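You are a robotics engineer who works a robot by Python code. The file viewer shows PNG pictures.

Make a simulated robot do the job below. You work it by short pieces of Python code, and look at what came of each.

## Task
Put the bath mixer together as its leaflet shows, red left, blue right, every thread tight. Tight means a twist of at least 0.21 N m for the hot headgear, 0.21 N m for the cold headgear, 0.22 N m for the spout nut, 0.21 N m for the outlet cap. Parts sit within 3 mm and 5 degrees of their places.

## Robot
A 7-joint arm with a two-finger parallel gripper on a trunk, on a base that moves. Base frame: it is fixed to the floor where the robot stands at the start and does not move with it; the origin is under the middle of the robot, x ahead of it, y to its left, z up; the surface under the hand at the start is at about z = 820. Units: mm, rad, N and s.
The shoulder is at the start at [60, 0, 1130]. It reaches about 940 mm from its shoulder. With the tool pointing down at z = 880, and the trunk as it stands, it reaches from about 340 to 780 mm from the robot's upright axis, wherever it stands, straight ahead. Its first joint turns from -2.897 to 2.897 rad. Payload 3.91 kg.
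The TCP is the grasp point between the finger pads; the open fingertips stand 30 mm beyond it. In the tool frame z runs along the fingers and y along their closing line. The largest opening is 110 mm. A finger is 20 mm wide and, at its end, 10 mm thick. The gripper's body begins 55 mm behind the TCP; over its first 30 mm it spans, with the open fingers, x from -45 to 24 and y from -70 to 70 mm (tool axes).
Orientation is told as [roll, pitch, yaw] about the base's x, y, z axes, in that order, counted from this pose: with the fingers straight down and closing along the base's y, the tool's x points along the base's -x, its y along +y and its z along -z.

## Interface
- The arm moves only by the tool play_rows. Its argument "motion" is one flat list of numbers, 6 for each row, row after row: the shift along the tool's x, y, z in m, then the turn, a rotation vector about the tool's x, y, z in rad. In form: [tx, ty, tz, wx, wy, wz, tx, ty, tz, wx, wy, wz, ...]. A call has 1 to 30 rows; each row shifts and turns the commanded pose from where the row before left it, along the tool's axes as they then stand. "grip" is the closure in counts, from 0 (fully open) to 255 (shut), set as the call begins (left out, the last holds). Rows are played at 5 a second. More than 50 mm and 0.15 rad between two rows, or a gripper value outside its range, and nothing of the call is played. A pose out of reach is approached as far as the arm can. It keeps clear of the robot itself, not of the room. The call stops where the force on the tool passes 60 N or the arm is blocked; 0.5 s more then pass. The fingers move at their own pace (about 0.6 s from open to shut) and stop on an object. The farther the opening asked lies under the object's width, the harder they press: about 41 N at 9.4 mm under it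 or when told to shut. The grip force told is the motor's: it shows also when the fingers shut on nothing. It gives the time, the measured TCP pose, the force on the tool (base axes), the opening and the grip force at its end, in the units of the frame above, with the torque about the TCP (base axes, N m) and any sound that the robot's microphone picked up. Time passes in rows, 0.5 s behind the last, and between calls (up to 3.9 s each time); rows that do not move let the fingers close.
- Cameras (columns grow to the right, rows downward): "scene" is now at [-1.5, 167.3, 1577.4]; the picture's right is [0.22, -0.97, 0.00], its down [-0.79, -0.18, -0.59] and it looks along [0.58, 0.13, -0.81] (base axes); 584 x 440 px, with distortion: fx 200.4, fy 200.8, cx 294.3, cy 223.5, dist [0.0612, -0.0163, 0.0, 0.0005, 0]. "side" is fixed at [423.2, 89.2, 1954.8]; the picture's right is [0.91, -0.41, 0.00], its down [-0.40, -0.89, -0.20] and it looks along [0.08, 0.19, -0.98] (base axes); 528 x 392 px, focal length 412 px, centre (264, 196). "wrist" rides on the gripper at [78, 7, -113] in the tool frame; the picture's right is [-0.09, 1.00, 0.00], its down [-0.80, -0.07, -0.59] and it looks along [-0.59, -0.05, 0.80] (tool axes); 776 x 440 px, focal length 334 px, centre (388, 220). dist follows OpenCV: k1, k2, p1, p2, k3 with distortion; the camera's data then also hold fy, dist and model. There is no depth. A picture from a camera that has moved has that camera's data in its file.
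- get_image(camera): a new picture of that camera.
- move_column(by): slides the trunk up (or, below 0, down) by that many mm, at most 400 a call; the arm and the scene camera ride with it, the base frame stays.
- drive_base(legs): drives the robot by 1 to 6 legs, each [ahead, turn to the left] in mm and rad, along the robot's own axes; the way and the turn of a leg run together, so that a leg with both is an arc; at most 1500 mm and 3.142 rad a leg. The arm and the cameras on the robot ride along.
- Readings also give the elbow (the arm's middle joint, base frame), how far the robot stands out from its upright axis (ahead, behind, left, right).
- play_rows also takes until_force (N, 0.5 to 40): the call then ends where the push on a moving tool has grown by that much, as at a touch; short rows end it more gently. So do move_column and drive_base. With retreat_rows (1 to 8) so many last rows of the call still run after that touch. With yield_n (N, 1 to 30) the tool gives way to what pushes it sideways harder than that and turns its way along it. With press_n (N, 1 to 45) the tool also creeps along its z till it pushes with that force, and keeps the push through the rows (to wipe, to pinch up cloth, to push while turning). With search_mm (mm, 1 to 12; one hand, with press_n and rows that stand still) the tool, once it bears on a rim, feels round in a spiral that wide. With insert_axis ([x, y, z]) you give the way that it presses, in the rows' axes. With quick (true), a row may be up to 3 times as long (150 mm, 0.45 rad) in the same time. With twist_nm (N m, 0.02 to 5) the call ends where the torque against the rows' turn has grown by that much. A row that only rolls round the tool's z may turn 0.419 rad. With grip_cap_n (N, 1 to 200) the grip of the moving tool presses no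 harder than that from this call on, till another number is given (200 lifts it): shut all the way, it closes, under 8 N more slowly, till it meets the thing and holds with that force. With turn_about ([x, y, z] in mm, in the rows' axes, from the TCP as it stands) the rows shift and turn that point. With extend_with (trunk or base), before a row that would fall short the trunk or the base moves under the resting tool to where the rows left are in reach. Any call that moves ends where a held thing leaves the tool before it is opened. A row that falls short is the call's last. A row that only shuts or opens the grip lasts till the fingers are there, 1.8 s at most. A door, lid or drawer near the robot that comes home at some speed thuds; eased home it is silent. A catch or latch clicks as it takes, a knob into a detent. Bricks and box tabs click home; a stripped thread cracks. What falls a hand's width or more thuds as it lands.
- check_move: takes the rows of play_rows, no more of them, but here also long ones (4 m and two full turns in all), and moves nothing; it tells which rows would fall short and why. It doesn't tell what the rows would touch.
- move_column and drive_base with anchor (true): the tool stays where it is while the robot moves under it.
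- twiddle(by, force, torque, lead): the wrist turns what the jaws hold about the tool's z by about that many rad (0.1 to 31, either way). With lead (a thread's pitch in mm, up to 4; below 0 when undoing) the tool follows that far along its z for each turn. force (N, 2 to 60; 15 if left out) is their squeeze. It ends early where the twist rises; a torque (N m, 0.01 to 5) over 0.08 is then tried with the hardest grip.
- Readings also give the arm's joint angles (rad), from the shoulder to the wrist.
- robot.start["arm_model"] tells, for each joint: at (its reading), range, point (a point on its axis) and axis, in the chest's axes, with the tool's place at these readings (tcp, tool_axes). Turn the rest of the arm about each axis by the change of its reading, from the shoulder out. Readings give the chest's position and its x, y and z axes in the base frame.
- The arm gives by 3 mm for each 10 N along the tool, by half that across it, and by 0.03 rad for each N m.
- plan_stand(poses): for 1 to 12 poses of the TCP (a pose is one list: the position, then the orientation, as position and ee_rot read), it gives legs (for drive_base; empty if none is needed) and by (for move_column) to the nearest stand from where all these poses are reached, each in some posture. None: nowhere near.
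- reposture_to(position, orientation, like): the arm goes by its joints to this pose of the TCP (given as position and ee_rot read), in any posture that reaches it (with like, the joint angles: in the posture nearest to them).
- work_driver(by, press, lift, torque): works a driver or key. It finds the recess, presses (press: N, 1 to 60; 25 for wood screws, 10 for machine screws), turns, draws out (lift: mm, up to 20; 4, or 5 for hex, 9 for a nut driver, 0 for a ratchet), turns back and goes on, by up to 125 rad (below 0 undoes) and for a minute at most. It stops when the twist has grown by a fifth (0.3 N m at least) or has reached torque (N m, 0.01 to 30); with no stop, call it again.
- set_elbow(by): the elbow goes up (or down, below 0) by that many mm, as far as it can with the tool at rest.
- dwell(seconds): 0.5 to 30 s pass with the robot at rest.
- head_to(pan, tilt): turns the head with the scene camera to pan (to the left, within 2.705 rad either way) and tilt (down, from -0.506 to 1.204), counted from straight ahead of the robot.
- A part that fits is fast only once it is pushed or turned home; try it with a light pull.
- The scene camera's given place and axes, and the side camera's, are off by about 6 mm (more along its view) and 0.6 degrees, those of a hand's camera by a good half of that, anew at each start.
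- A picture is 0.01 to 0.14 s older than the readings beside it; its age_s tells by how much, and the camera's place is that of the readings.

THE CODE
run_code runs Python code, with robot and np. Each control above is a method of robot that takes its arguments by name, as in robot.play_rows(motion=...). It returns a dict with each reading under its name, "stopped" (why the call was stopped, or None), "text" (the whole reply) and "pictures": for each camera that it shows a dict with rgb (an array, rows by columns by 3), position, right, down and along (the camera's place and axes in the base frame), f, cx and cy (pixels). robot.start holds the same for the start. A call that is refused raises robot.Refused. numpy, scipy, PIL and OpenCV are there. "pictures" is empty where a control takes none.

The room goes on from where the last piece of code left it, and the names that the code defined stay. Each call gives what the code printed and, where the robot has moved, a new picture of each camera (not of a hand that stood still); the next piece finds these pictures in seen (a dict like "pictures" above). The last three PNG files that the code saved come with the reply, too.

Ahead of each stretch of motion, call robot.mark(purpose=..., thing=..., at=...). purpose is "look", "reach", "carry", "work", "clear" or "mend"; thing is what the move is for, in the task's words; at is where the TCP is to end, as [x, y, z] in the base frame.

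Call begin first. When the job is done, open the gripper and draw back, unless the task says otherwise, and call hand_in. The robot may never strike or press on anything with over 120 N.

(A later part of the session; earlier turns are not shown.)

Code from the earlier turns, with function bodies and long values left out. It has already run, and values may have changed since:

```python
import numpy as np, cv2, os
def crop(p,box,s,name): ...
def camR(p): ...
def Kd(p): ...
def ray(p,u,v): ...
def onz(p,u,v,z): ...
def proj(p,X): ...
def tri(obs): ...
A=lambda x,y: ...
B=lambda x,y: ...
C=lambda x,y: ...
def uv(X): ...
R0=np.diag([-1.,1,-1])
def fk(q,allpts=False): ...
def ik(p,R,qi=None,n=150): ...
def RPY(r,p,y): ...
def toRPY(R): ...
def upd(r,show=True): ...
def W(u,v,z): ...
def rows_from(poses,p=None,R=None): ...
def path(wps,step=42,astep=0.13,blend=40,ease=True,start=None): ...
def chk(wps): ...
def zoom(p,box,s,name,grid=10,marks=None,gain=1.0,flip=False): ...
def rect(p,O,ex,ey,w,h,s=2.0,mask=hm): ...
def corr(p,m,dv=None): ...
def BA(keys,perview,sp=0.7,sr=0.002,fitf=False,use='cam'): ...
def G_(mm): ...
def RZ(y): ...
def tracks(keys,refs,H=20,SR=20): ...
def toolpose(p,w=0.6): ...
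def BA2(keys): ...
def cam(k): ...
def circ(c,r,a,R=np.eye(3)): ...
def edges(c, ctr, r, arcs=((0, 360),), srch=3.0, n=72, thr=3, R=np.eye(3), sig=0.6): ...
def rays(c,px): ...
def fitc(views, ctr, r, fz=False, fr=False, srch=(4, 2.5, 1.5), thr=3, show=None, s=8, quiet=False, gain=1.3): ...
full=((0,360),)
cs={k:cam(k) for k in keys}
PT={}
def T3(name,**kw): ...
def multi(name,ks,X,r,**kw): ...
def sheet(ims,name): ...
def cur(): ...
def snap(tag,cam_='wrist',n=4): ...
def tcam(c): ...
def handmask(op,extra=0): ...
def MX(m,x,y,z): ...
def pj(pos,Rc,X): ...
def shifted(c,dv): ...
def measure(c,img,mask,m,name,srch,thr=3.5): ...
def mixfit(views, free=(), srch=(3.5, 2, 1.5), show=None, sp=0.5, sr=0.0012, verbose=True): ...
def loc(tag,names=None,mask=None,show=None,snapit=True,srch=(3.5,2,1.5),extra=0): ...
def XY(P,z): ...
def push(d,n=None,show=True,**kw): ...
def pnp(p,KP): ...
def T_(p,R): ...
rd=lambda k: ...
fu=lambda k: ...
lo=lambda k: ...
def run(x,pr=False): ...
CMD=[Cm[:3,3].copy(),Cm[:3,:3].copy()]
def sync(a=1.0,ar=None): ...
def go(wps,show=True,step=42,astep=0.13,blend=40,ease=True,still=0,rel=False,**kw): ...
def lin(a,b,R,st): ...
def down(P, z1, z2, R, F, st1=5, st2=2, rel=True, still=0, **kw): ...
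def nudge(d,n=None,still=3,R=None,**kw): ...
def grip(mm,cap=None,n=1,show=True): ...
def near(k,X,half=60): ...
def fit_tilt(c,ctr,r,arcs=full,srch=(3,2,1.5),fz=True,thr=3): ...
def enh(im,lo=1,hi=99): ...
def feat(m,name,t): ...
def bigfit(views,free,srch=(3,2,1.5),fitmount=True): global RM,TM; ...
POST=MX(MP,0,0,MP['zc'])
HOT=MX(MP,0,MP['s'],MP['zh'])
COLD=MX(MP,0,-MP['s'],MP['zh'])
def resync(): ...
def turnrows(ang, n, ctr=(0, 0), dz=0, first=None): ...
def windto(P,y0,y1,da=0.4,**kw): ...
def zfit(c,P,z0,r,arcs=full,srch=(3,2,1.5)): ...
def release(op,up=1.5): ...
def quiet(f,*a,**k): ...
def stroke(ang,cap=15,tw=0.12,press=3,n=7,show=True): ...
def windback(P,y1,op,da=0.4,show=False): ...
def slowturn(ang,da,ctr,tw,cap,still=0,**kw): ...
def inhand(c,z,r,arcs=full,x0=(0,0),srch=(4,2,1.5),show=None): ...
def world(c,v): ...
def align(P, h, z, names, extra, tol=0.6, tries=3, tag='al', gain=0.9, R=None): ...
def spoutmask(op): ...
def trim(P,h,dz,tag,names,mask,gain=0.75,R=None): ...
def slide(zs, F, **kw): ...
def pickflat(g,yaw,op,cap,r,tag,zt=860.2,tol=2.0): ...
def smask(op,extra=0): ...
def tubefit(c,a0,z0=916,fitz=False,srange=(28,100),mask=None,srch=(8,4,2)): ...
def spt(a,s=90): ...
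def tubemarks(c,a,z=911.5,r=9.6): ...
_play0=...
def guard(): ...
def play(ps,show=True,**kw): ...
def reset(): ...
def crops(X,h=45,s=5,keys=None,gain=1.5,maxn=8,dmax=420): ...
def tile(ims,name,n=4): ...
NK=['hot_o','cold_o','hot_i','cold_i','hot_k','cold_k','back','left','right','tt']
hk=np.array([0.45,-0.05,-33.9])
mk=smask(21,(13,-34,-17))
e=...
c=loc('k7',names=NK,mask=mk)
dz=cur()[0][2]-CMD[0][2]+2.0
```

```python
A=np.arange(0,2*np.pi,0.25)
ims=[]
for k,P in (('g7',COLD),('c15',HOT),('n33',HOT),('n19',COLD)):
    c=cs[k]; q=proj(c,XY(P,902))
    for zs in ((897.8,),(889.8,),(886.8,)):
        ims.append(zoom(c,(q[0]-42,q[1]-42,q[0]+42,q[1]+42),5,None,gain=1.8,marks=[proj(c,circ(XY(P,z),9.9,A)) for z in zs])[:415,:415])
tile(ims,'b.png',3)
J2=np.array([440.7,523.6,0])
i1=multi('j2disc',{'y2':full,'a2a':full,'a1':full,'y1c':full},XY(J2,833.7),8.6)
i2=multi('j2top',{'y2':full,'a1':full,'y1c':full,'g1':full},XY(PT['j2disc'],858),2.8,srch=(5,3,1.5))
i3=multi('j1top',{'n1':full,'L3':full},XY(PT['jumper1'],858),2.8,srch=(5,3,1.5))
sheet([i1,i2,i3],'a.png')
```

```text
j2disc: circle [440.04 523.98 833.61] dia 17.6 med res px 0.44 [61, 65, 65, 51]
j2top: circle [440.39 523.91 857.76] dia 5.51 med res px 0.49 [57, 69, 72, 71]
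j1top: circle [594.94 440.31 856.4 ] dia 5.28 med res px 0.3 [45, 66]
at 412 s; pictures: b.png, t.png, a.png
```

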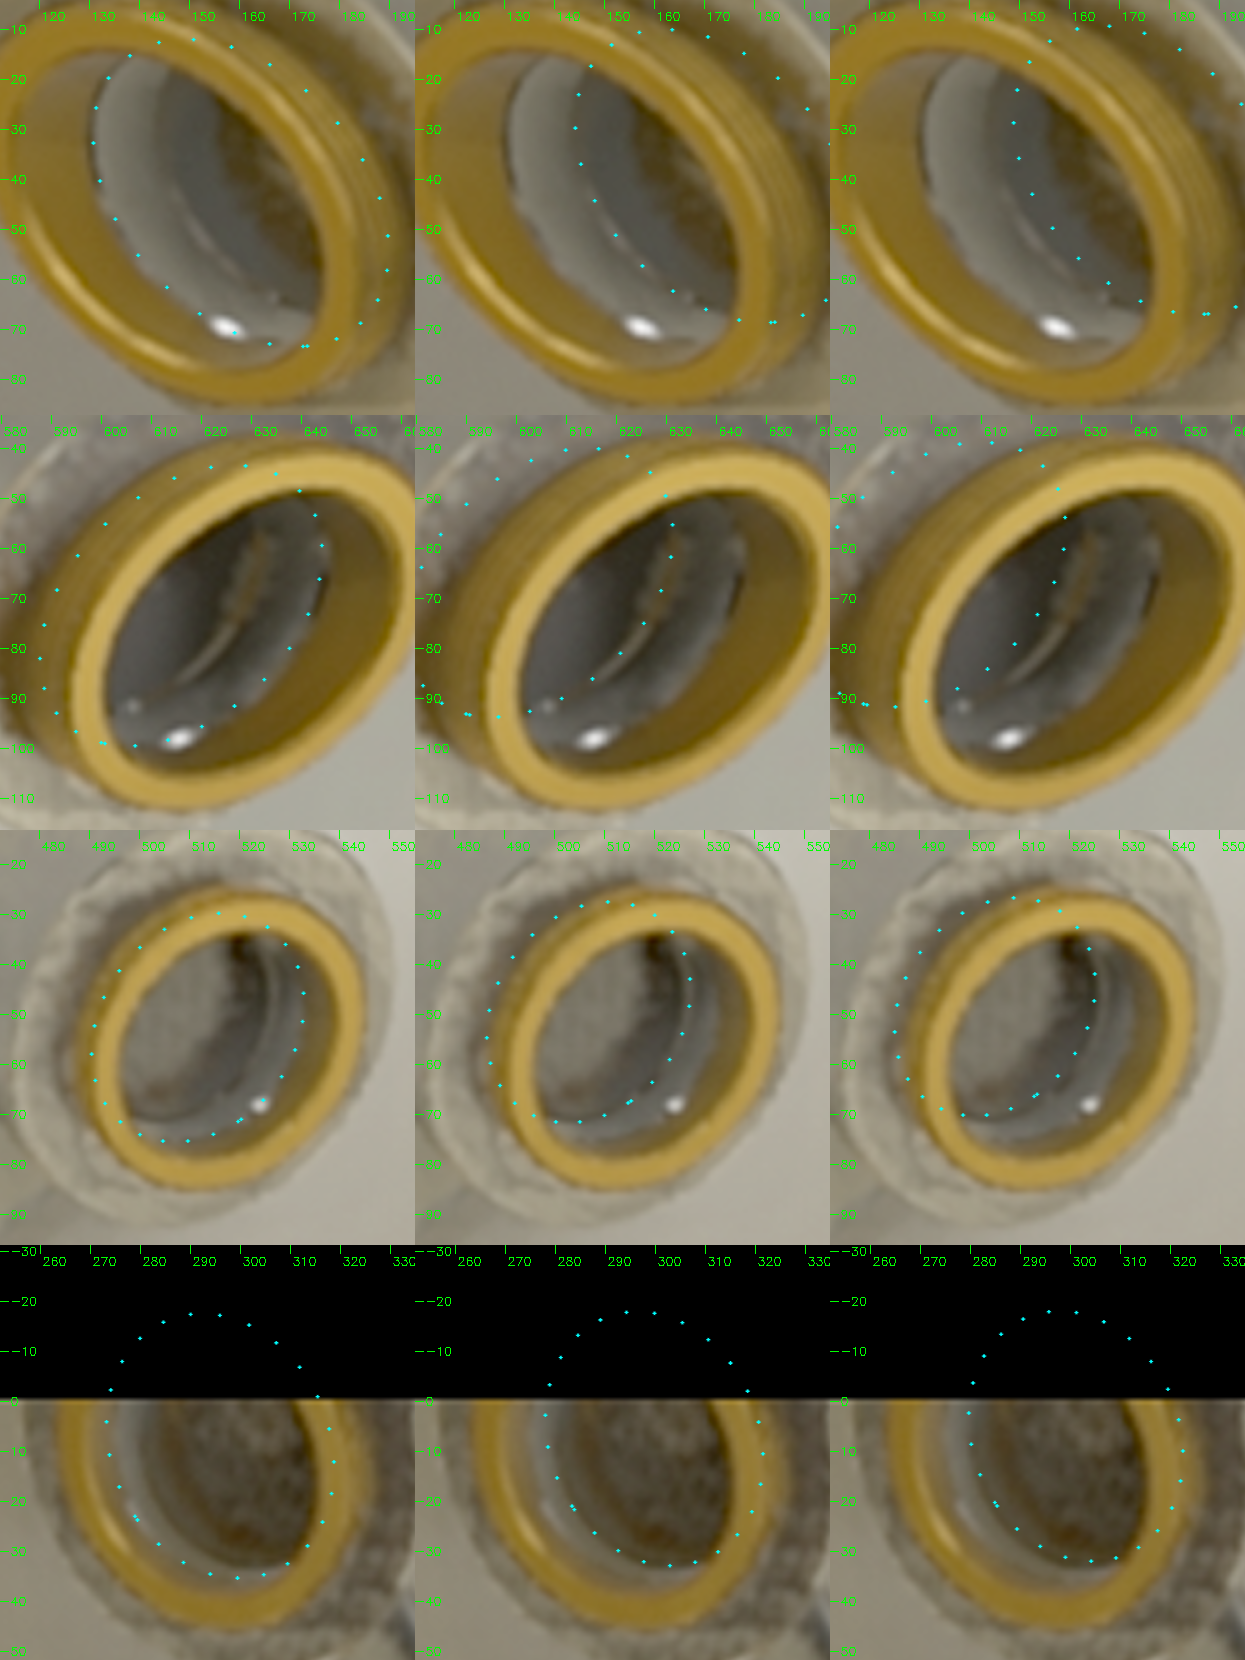

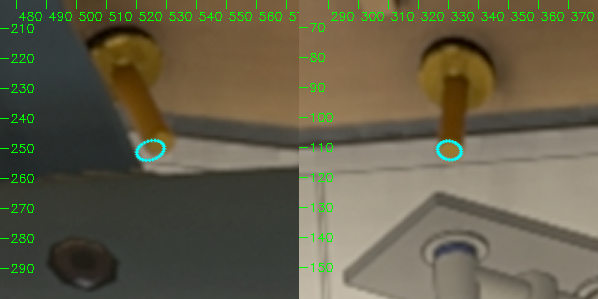

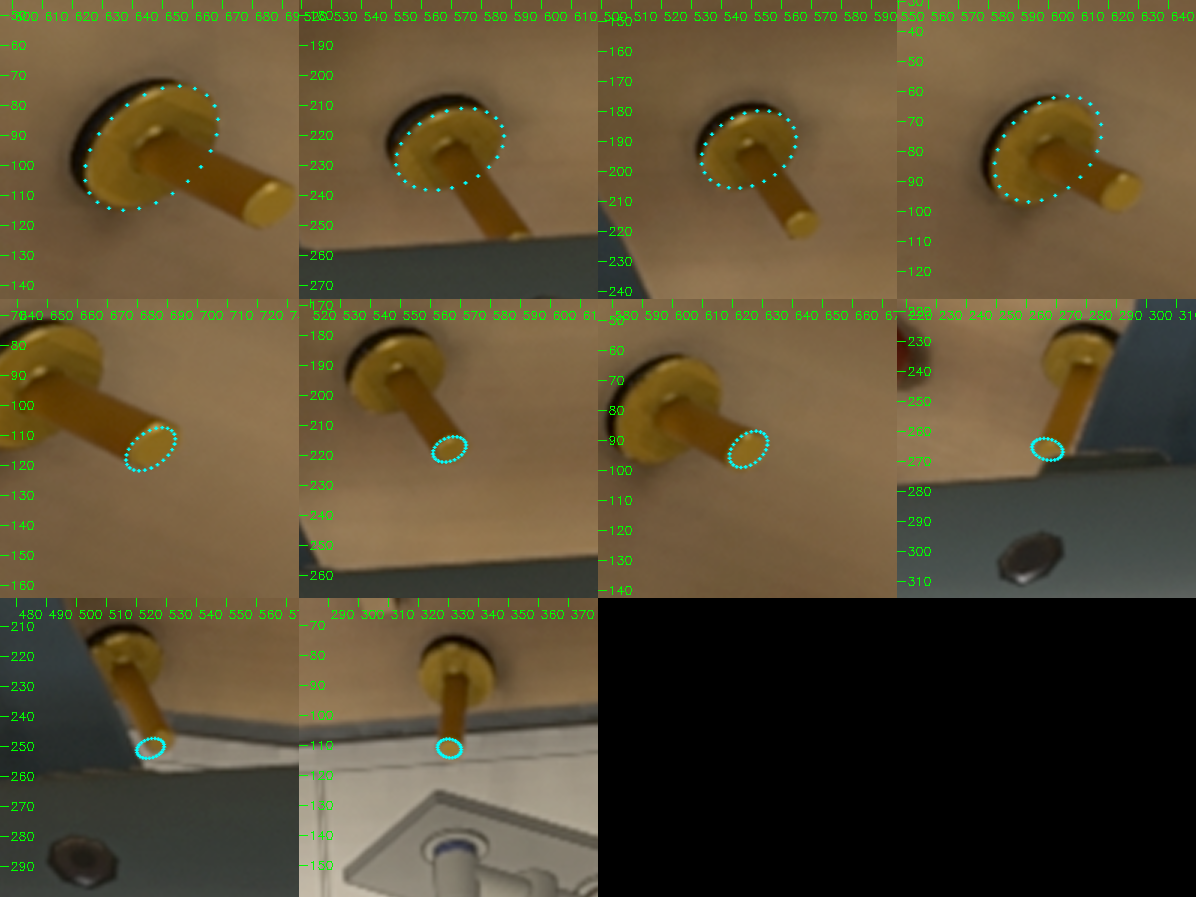

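```python
J1=np.array([593.2,440.6,833.7])
robot.mark(purpose='clear',thing='black diverter knob',at=[float(POST[0]),float(POST[1]),1020])
nudge([0,0,-1.5],n=1,still=0,grip=G_(32),show=False)
robot.mark(purpose='reach',thing='first jumper',at=[593.2,440.6,879])
p=CMD[0].copy()
r=go([(p+[0,0,32],RZ(0.1)),(np.array([700,100,1020.]),RZ(0.15)),(np.array([598,400,950.]),RZ(0.22)),(XY(J1,930),RZ(0.227)),(XY(J1,905),RZ(0.227))],blend=25,grip=G_(32))
c=snap('j1'); x=fitc([(c,full)],J1,8.8,fz=True,srch=(6,4,2,1.5),show='a.png')
zfit(c,x,858,2.9,srch=(4,2,1.5))
```

```text
t 416.1 stop: None pos [592.3, 441.7, 906.6] rot [-0.001, -0.001, 0.222] F [-0.2, 0.1, -0.1] T [0.03, 0.03, 0.0] open 31.7 ff 0.0
   > joints allow a turn about the tool's z of: [3.142, -4.189]
   meas-aim [-0.9  1.1  1.6] [-0.75 -1.2  -5.  ] q [-0.475, 0.688, 0.08, 1.56, -0.066, 0.895, 0.583]
circle [591.11 441.19 833.7 ] dia 17.22 med res px 0.35 [69]
   top if centred [591.12 441.16 857.93] dia 5.69
at 416 s; pictures: scene, wrist, side, a.png
```

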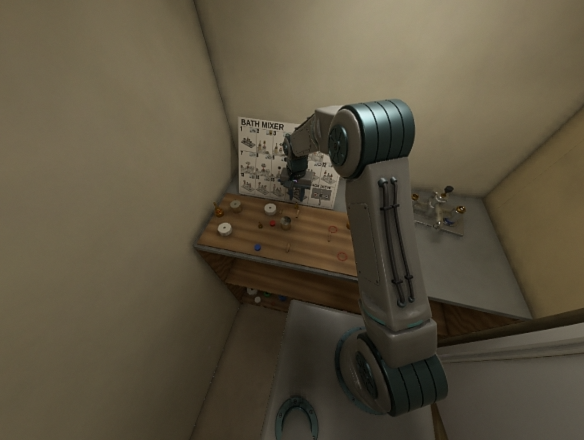

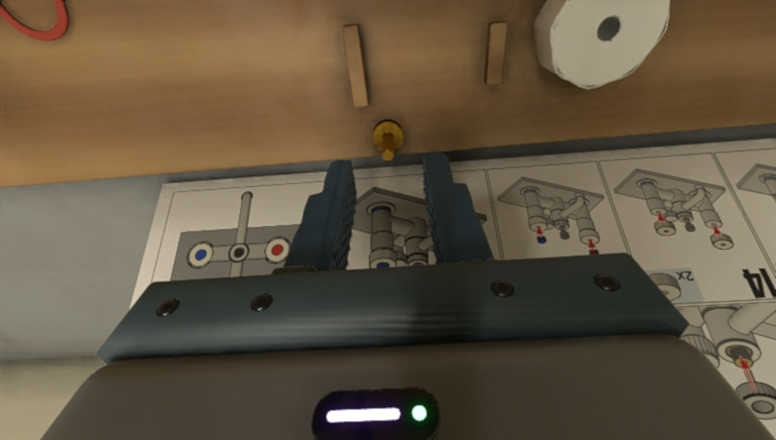

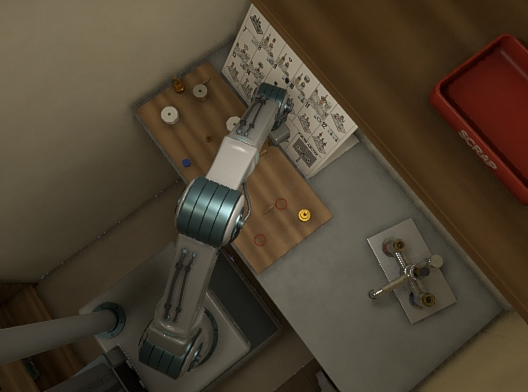

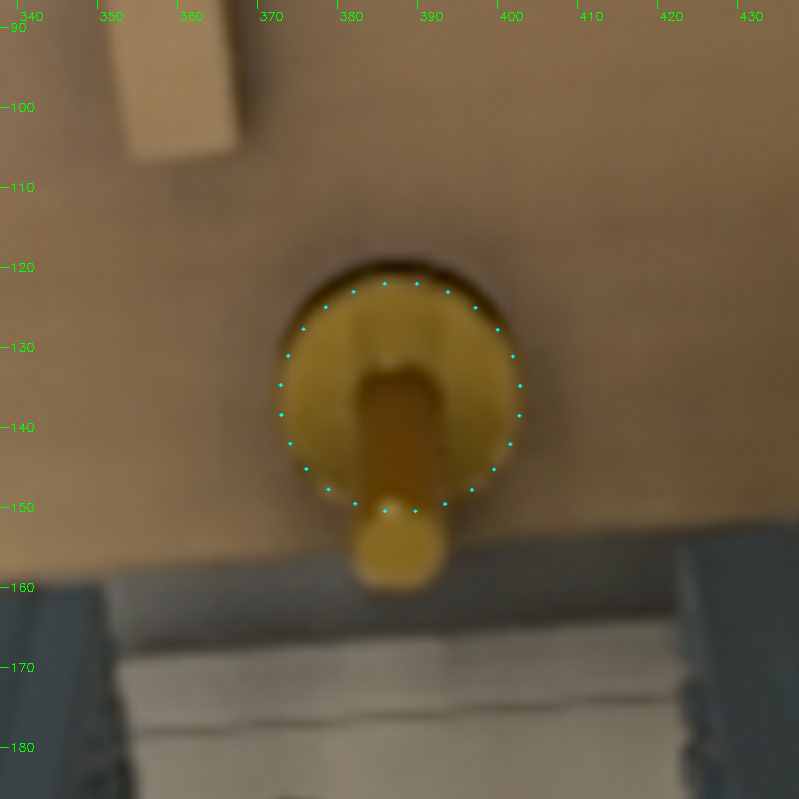

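```python
def pickstem(J,yaw,tag,zt=879.0):
    sync(0.6,0.3)
    r=go([(XY(J,zt+10),RZ(yaw)),(XY(J,zt),RZ(yaw))],step=10,blend=5,grip=G_(16))
    c=snap(tag+'a'); x=fitc([(c,full)],XY(J,833.7),8.7,fz=True,srch=(4,2,1.5)); d=R0@c['R'].T@(x[:3]-c['tcp']); print('in tool',d,c['tcp'])
    e=np.r_[(x[:2]-c['tcp'][:2]),zt-c['tcp'][2]]
    if np.linalg.norm(e)>4: return None
    if abs(d[1])>0.5 or abs(e[2])>0.8 or abs(d[0])>1.5:
        nudge(0.75*e,n=1,still=1,show=False)
    nudge([0,0,0],n=1,still=1,grip=255,grip_cap_n=15)
    c=snap(tag+'b'); zd=833.7-c['tcp'][2]; h=inhand(c,zd,8.7,show='a.png'); print(h,c['tcp']); return h
hj=pickstem(np.array([591.3,441.1,0]),0.227,'j2')
```

```text
t 417.3 stop: None pos [593.0, 441.8, 879.8] rot [-0.001, -0.001, 0.222] F [-0.7, 0.2, 0.0] T [-0.01, -0.02, 0.02] open 15.6 ff 0.2
   > joints allow a turn about the tool's z of: [3.142, -4.189]
   meas-aim [1.7 0.7 0.8] [-0.75 -1.2  -5.  ] q [-0.478, 0.726, 0.077, 1.58, -0.068, 0.84, 0.588]
circle [593.06 440.22 833.7 ] dia 18.02 med res px 0.18 [61]
in tool [ -0.69  -0.83 -45.24] [593.57 441.17 878.94]
t 419.2 stop: None pos [591.7, 441.1, 879.7] rot [-0.002, 0.001, 0.226] F [0.0, 0.1, -1.0] T [-0.02, 0.01, 0.01] open 4.8 ff 17.9
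   > mean force: [-0.1, -0.12, 0.3]
   > joints allow a turn about the tool's z of: [3.142, -4.189]
circle [  0.04  -0.26 -45.57] dia 19.02 med res px 0.24 [41]
[  0.04  -0.26 -45.57] [591.75 439.92 879.27]
at 419 s; pictures: scene, wrist, side, a.png
```

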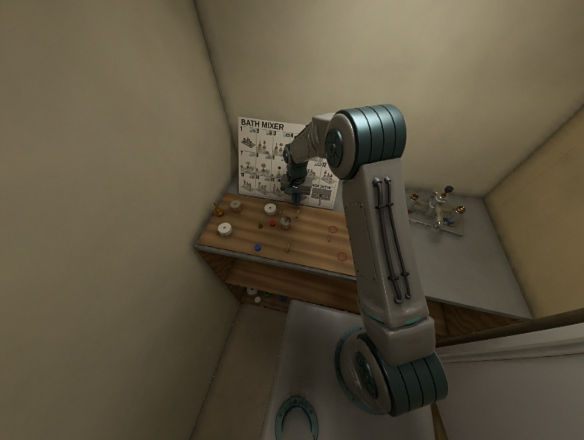

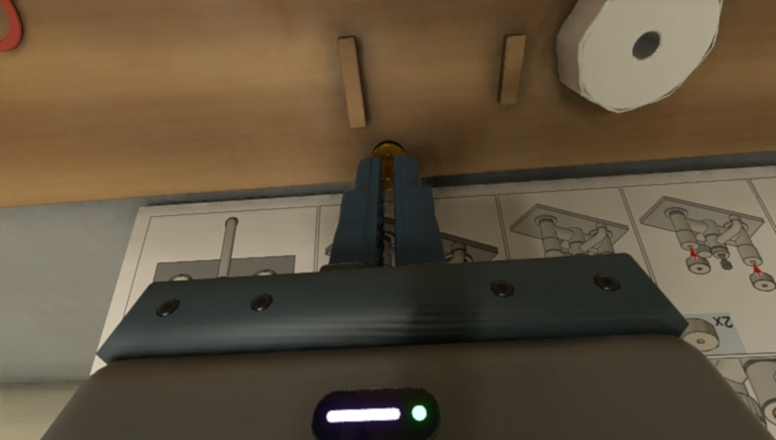

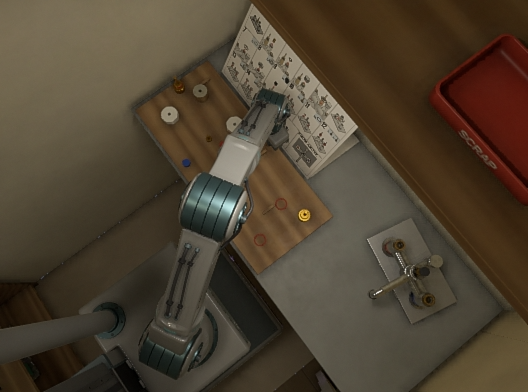

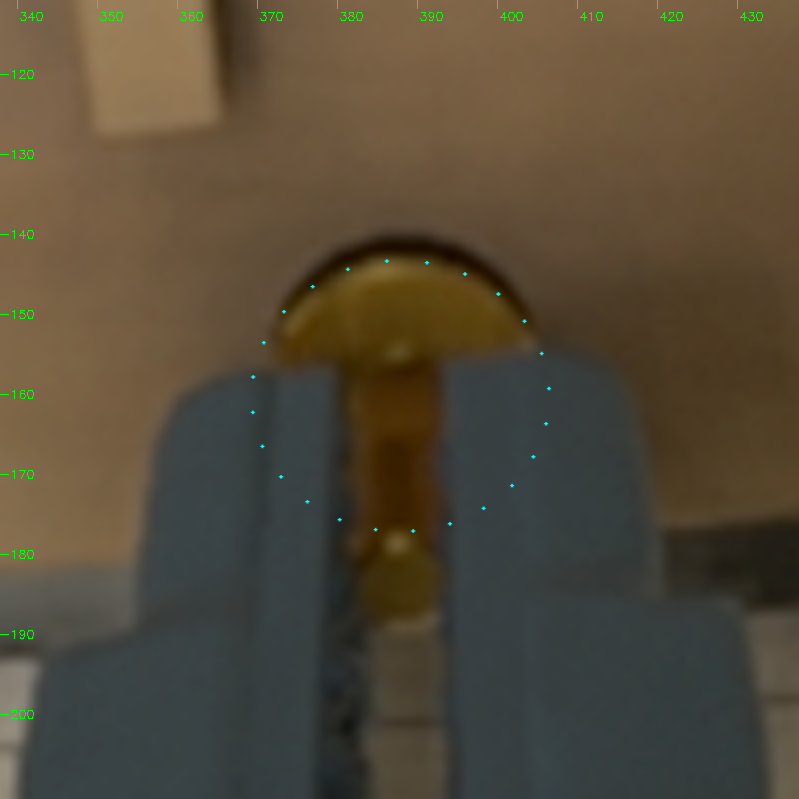

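```python
def jhand(c,zd,show=None):
    t=tcam(c); x=fitc([(t,((130,230),))],[0,0,zd],8.8,fz=True,fr=True,srch=(2,1.5,1.2),show=show); y=fitc([(t,((-70,70),))],[x[0],0,zd+24.3],2.85,fz=True,fr=True,srch=(3,2,1.5)); return x[:3],y[:3]
print(jhand(cs['j2b'],-45.57))
robot.mark(purpose='carry',thing='first jumper',at=[float(HOT[0]),float(HOT[1]),939.7])
p=CMD[0].copy()
r=go([(p+[0,0,45],RZ(0.227)),(np.array([610,370,990.]),RZ(0.2)),(np.array([755,60,1000.]),RZ(0.1)),(XY(HOT,990),RZ(0.1)),(XY(HOT,970),RZ(0.1))],blend=30)
NJ=['hot_o','cold_o','hot_i','cold_i','hot_k','cold_k','back','left','right']
mj=handmask(5,(11,-51,-20))
c=loc('j3',names=NJ,mask=mj,show='b.png'); d,t=jhand(c,-45.57,'a.png'); hj=np.array([d[0],d[1],-49.9]); print(d,t,world(c,hj)-HOT)
```

```text
circle [ -1.08   0.56 -45.57] dia 17.6 med res px 0.38 [13]
circle [ -1.28  -0.11 -21.27] dia 5.7 med res px 0.14 [25]
(array([ -1.08,   0.56, -45.57]), array([ -1.28,  -0.11, -21.27]))
t 422.6 stop: None pos [775.1, 29.8, 972.4] rot [0.001, -0.001, 0.1] F [0.5, 0.2, -0.3] T [0.02, -0.02, 0.02] open 4.8 ff 17.9
   > joints allow a turn about the tool's z of: [3.665, -3.491]
   meas-aim [ 2.21 -0.41  2.4 ] [ 1.09 -0.9   0.  ] q [0.239, 0.668, -0.042, 1.386, 0.031, 1.087, -0.159]
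n 336 med px 0.19
   j3 [-0.85  0.08  0.24  1.49  0.63 -1.22]
   tcp [775.04  30.02 971.95] rpy mrad [ 2.39 -0.41 98.48]
circle [ -0.97   0.42 -45.57] dia 17.6 med res px 0.11 [10]
circle [ -1.03   0.02 -21.27] dia 5.7 med res px 0.27 [25]
[ -0.97   0.42 -45.57] [ -1.03   0.02 -21.27] [ 1.15  0.25 15.25]
at 423 s; pictures: scene, wrist, side, b.png, a.png
```

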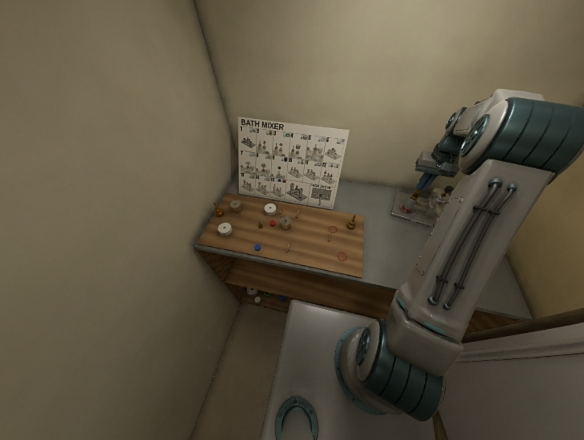

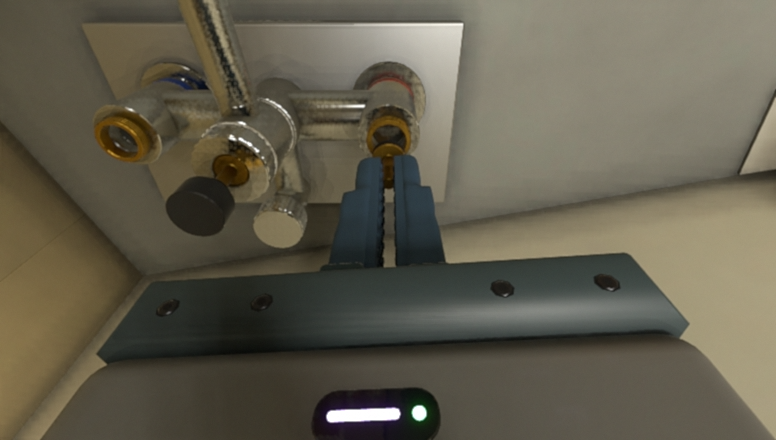

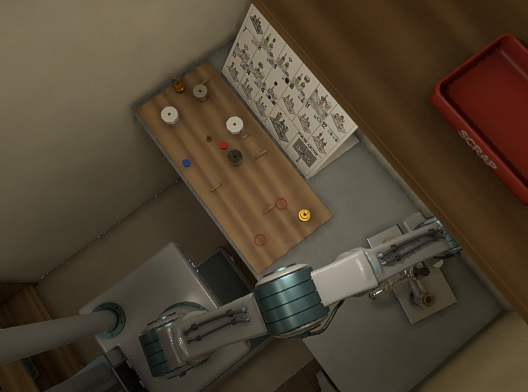

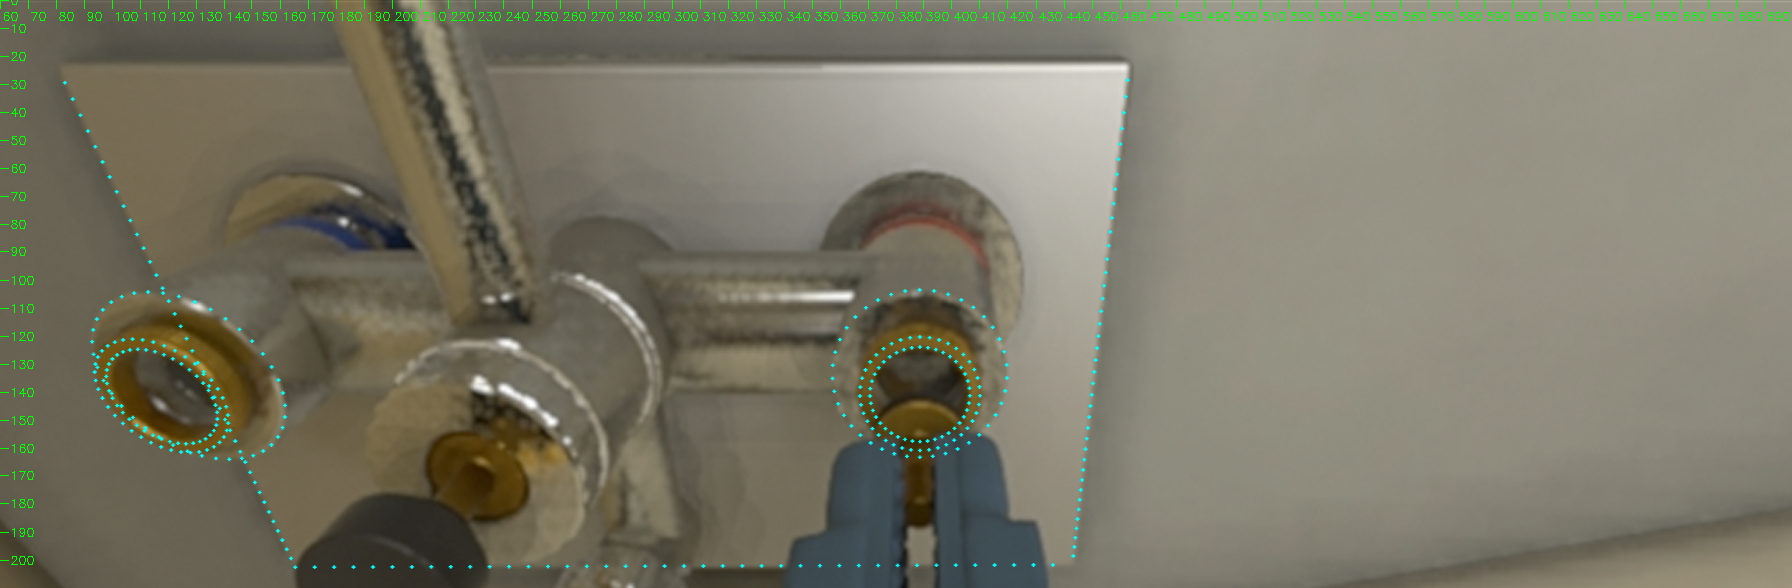

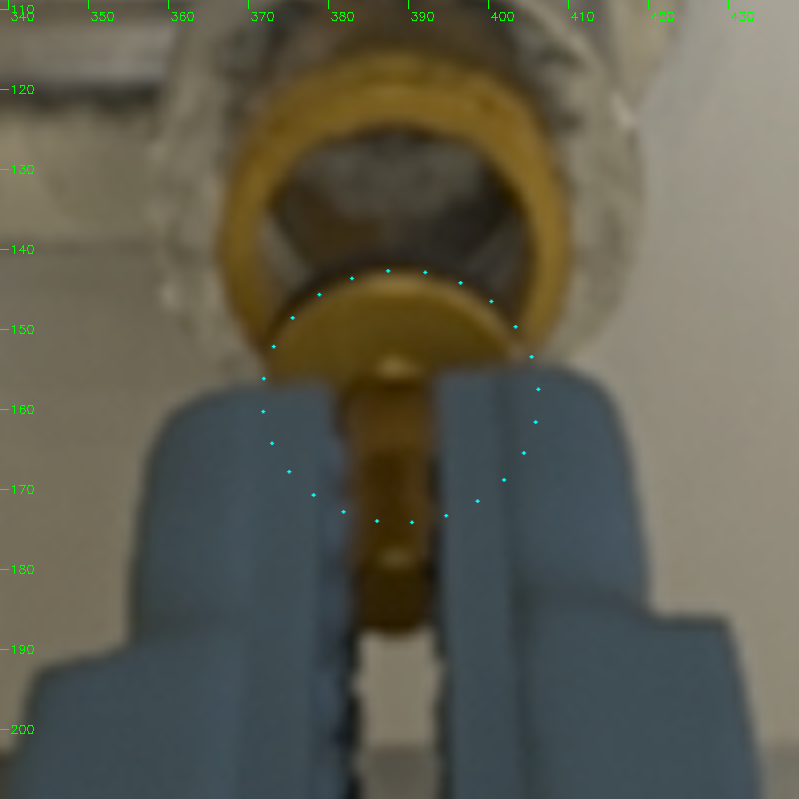

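```python
hj=np.array([-0.7,0.0,-49.9])
c,e=trim(HOT,hj,-11,'j4',NJ,mj,gain=0.7)
if np.linalg.norm(e[:2])>0.6: c,e=trim(HOT,hj,-1.5,'j4',NJ,mj,gain=0.7)
if np.linalg.norm(e[:2])<0.8:
    r=slide([(953,1.5),(943,3),(935,1.2)],2.5)
    c=loc('j5',names=NJ,mask=mj); print(world(c,hj)-HOT); print(jhand(c,-45.57,'a.png'))
```

```text
off [-1.    0.65  2.58] tcp [772.62  30.85 959.28] F [0.2, 0.7, -0.6] rpy [  1.64   0.41 101.12]
   off [-0.68  0.83  1.28] tcp [772.93  31.02 957.97] F [-0.3, 0.1, 0.4] rpy [  1.9    0.15 100.08]
at 424 s; pictures: scene, wrist, side
```

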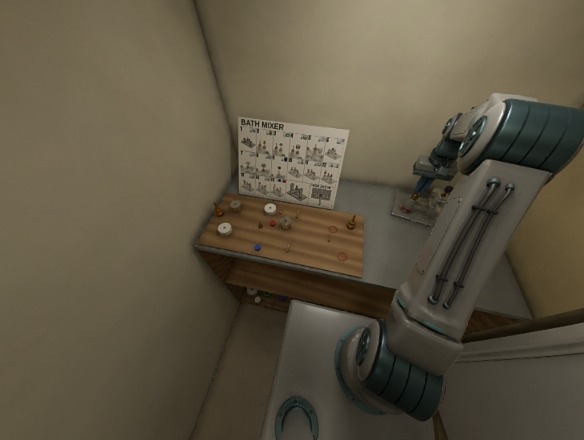

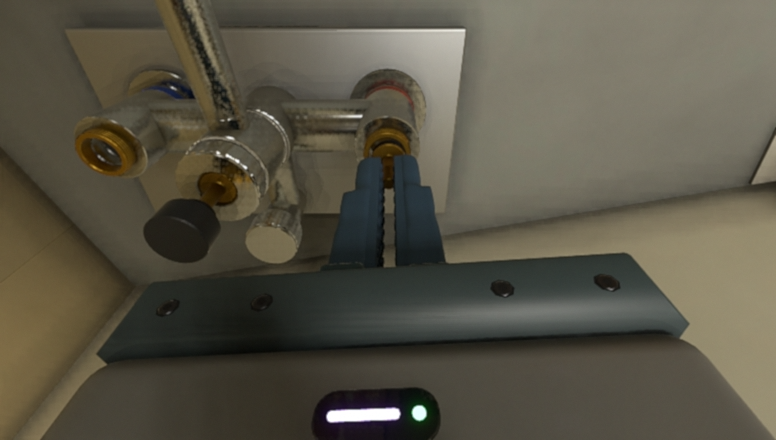

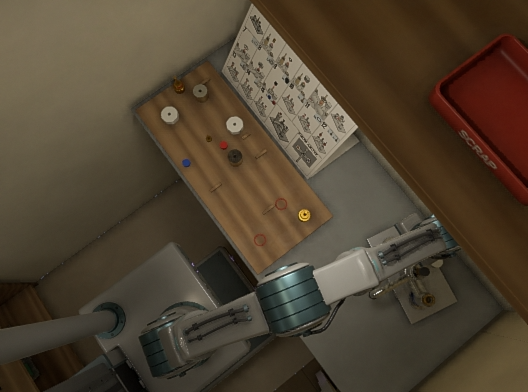

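```python
nudge([0.5,-0.8,0],n=1,still=0,show=False)
c=quiet(loc,'j4',names=NJ,mask=mj); e=world(c,hj)-HOT; print(e)
if np.linalg.norm(e[:2])<0.8:
    r=slide([(953,1.5),(943,3),(935,1.2)],2.5)
    c=loc('j5',names=NJ,mask=mj); print(world(c,hj)-HOT); zoom(c,(338,110,438,210),8,'a.png',gain=1.3)
```

```text
[ 0.19 -0.12  1.24]
t 427.2 stop: stopped in row 11: the force on the tool changed by as much as was asked; the commanded pose now lies on the row's line, as far along as the tool got pos [773.1, 30.8, 941.4] rot [0.001, 0.0, 0.1] F [0.0, 0.3, 0.0] T [-0.01, 0.03, -0.01] open 4.8 ff 18.1
   > joints allow a turn about the tool's z of: [3.665, -3.491]
   > stopped in row 11: the force on the tool changed by as much as was asked; the commanded pose now lies on the row's line, as far along as the tool got
n 285 med px 0.21
   j5 [ 0.55  0.11  0.69  0.01  0.44 -1.07]
   tcp [773.39  29.85 941.76] rpy mrad [ 1.91  0.73 98.7 ]
[ -0.24  -0.34 -14.94]
at 427 s; pictures: scene, wrist, side, a.png
```

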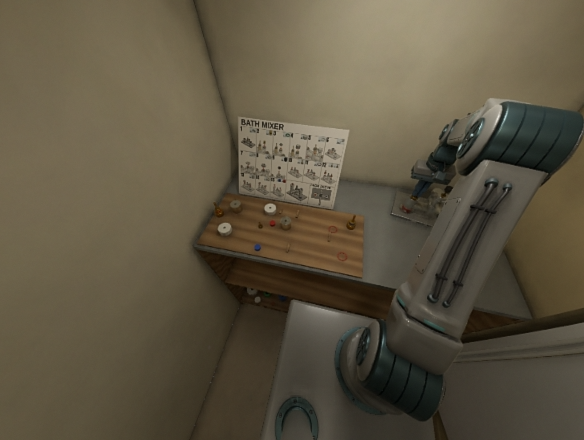

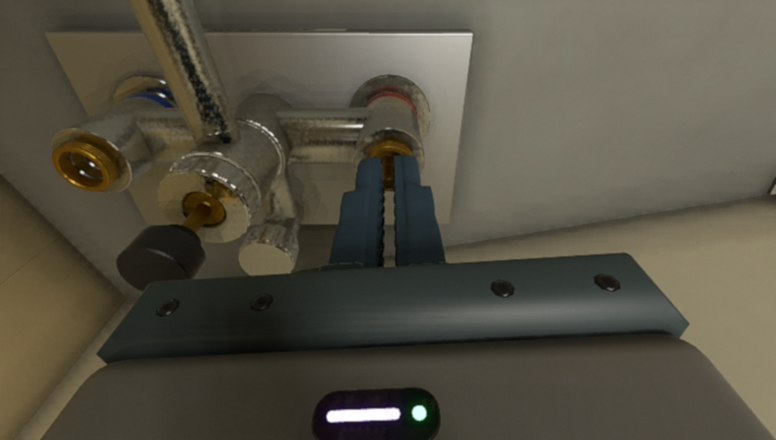

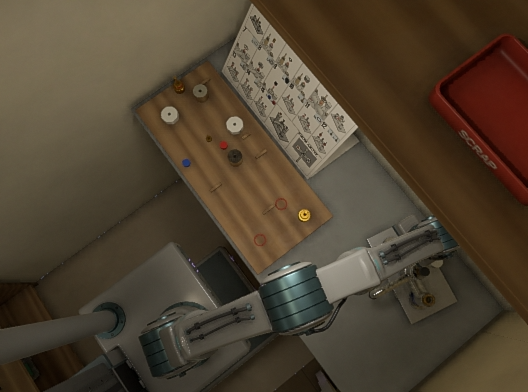

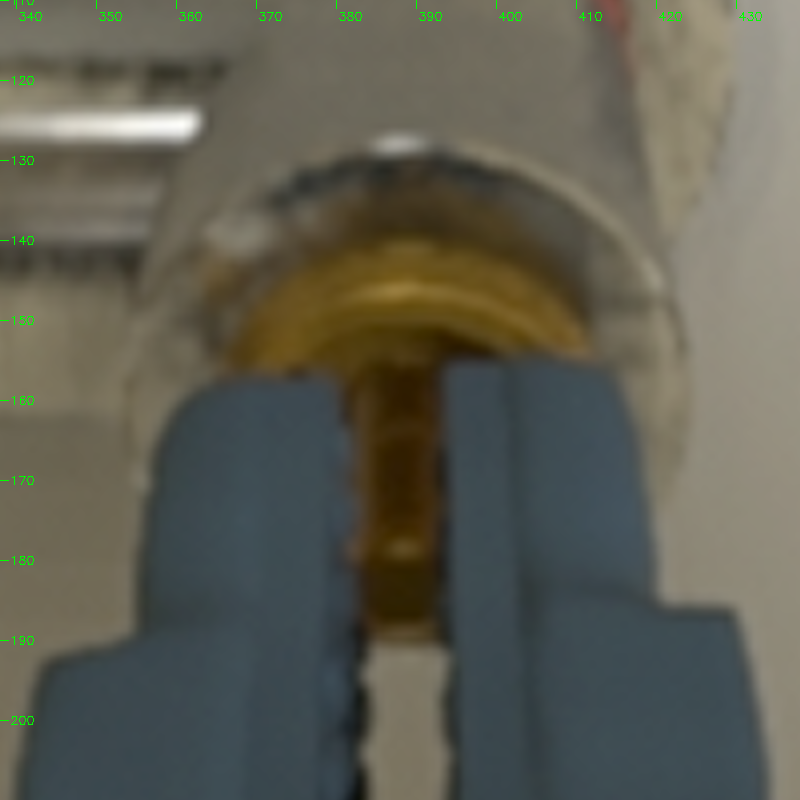

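```python
CMD[0]=cur()[0]; sync(0,0.6)
r=nudge([0,0,-4],n=4,still=2,until_force=8)
c=loc('j6',names=NJ,mask=mj); print(world(c,hj)-HOT); zoom(c,(338,110,438,210),8,'a.png',gain=1.3)
```

```text
t 428.8 stop: stopped in row 5: the force on the tool changed by as much as was asked; the commanded pose now lies on the row's line, as far along as the tool got pos [773.1, 30.9, 941.4] rot [0.001, -0.001, 0.1] F [0.0, 0.1, 1.7] T [-0.06, -0.02, -0.02] open 4.8 ff 17.9
   > joints allow a turn about the tool's z of: [3.665, -3.491]
   > stopped in row 5: the force on the tool changed by as much as was asked; the commanded pose now lies on the row's line, as far along as the tool got
n 279 med px 0.2
   j6 [ 0.49  0.11  0.68 -0.37  0.4  -0.89]
   tcp [773.38  29.95 941.72] rpy mrad [ 1.45  0.05 98.93]
[ -0.21  -0.26 -14.98]
at 429 s; pictures: scene, wrist, side, a.png
```

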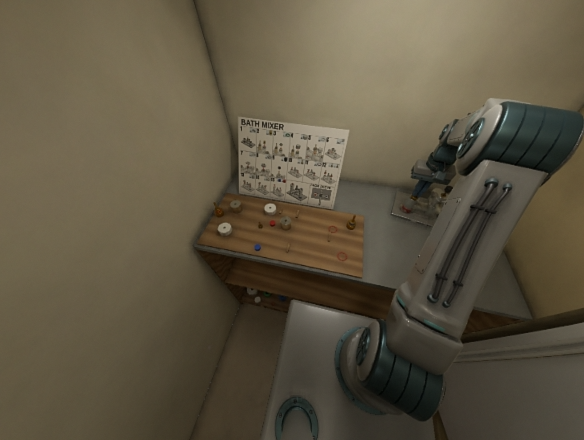

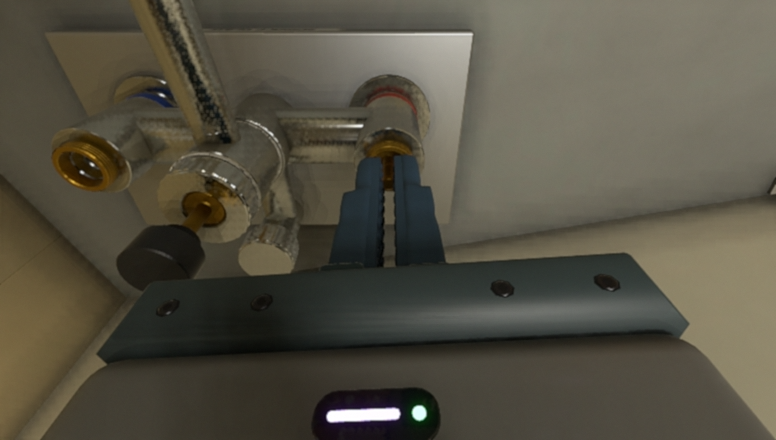

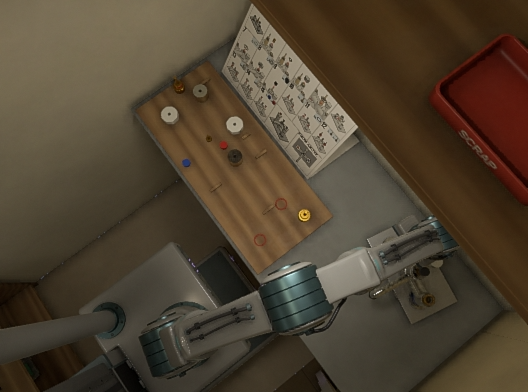

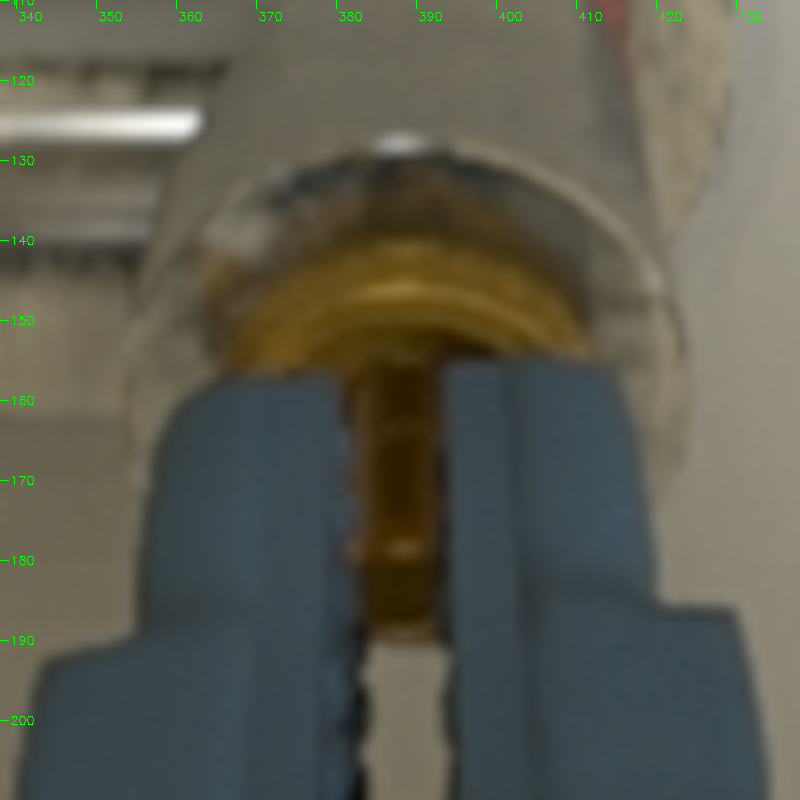

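```python
CMD[0]=cur()[0]; sync(0,0.6)
robot.mark(purpose='clear',thing='first jumper',at=[float(HOT[0]),float(HOT[1]),975])
nudge([0,0,0],n=1,still=0,grip=G_(20),show=False)
p=CMD[0].copy(); r=go([(p+[0,0,30],RZ(0.1))],step=20,grip=G_(26))
c=loc('j7',names=NJ,mask=handmask(26)); x=fitc([(c,full)],XY(HOT,920.4),2.85,fz=True,srch=(3,2,1.5),show='a.png'); print(x[:3]-HOT); zfit(c,HOT,920.4,2.85)
```

```text
t 430.4 stop: None pos [774.5, 30.1, 971.4] rot [0.001, -0.001, 0.1] F [0.6, -1.8, 0.0] T [0.02, 0.0, 0.0] open 25.8 ff 0.1
   > joints allow a turn about the tool's z of: [3.665, -3.491]
   meas-aim [ 1.12  0.15 -0.32] [ 1.09 -0.9   0.  ] q [0.239, 0.667, -0.042, 1.389, 0.031, 1.086, -0.159]
n 377 med px 0.22
   j7 [ 0.04  0.06  0.29  0.72  1.44 -1.49]
   tcp [773.91  29.83 971.81] rpy mrad [ 2.01  1.07 99.43]
circle [772.77  30.   920.4 ] dia 5.79 med res px 0.24 [67]
[-0.12 -0.21 13.6 ]
   top if centred [772.9   30.   920.14] dia 5.8
at 430 s; pictures: scene, wrist, side, a.png
```

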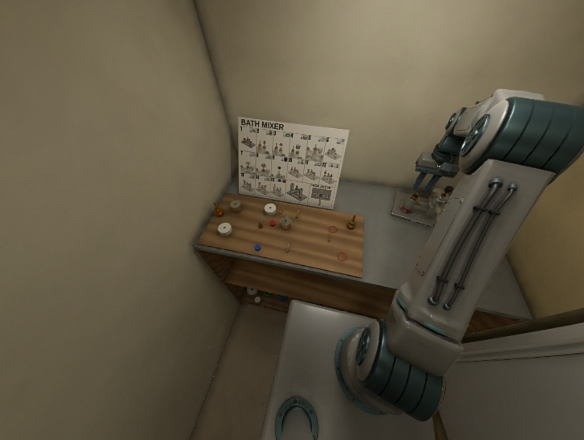

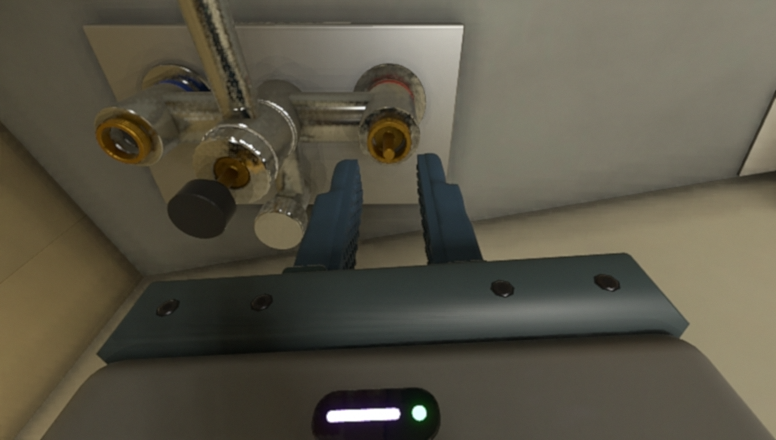

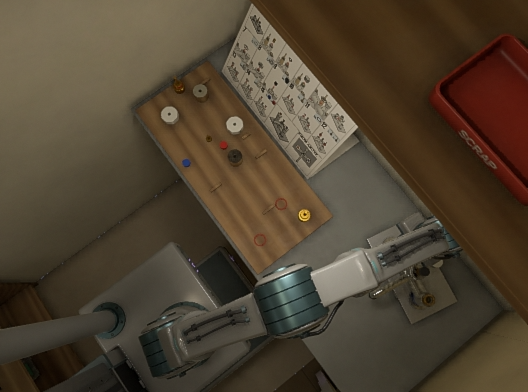

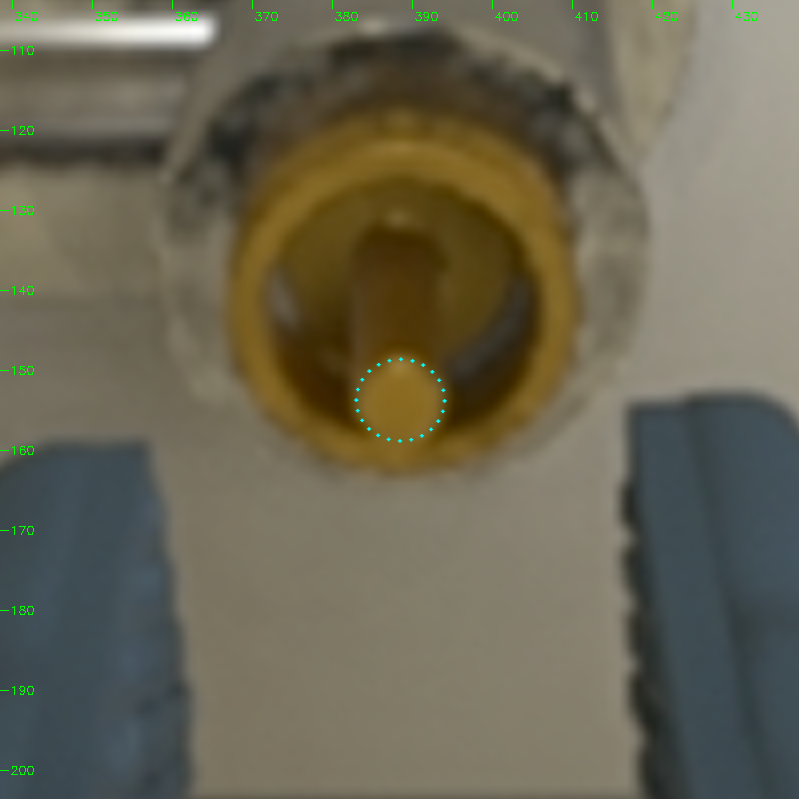

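```python
J2=np.array([440.3,523.9,833.7])
robot.mark(purpose='reach',thing='second jumper',at=[440.3,523.9,879])
r=go([(np.array([740,80,990.]),RZ(0.12)),(np.array([462,490,960.]),RZ(0.227)),(XY(J2,935),RZ(0.227)),(XY(J2,905),RZ(0.227))],blend=25,grip=G_(28))
c=snap('j8'); x=fitc([(c,full)],J2,8.8,fz=True,srch=(6,4,2,1.5),show='a.png')
zfit(c,x,858,2.9,srch=(4,2,1.5))
```

```text
t 434.5 stop: None pos [440.3, 523.0, 903.4] rot [-0.003, 0.0, 0.228] F [0.9, -0.2, -0.2] T [-0.01, 0.01, -0.01] open 27.8 ff 0.0
   > joints allow a turn about the tool's z of: [2.967, -4.712]
   meas-aim [ 0.  -0.9 -1.6] [-2.92 -0.68  1.  ] q [-0.749, 0.63, 0.129, 1.684, -0.105, 0.836, 0.923]
circle [439.63 523.61 833.7 ] dia 17.67 med res px 0.23 [68]
   top if centred [439.62 523.67 857.94] dia 5.91
at 434 s; pictures: scene, wrist, side, a.png
```

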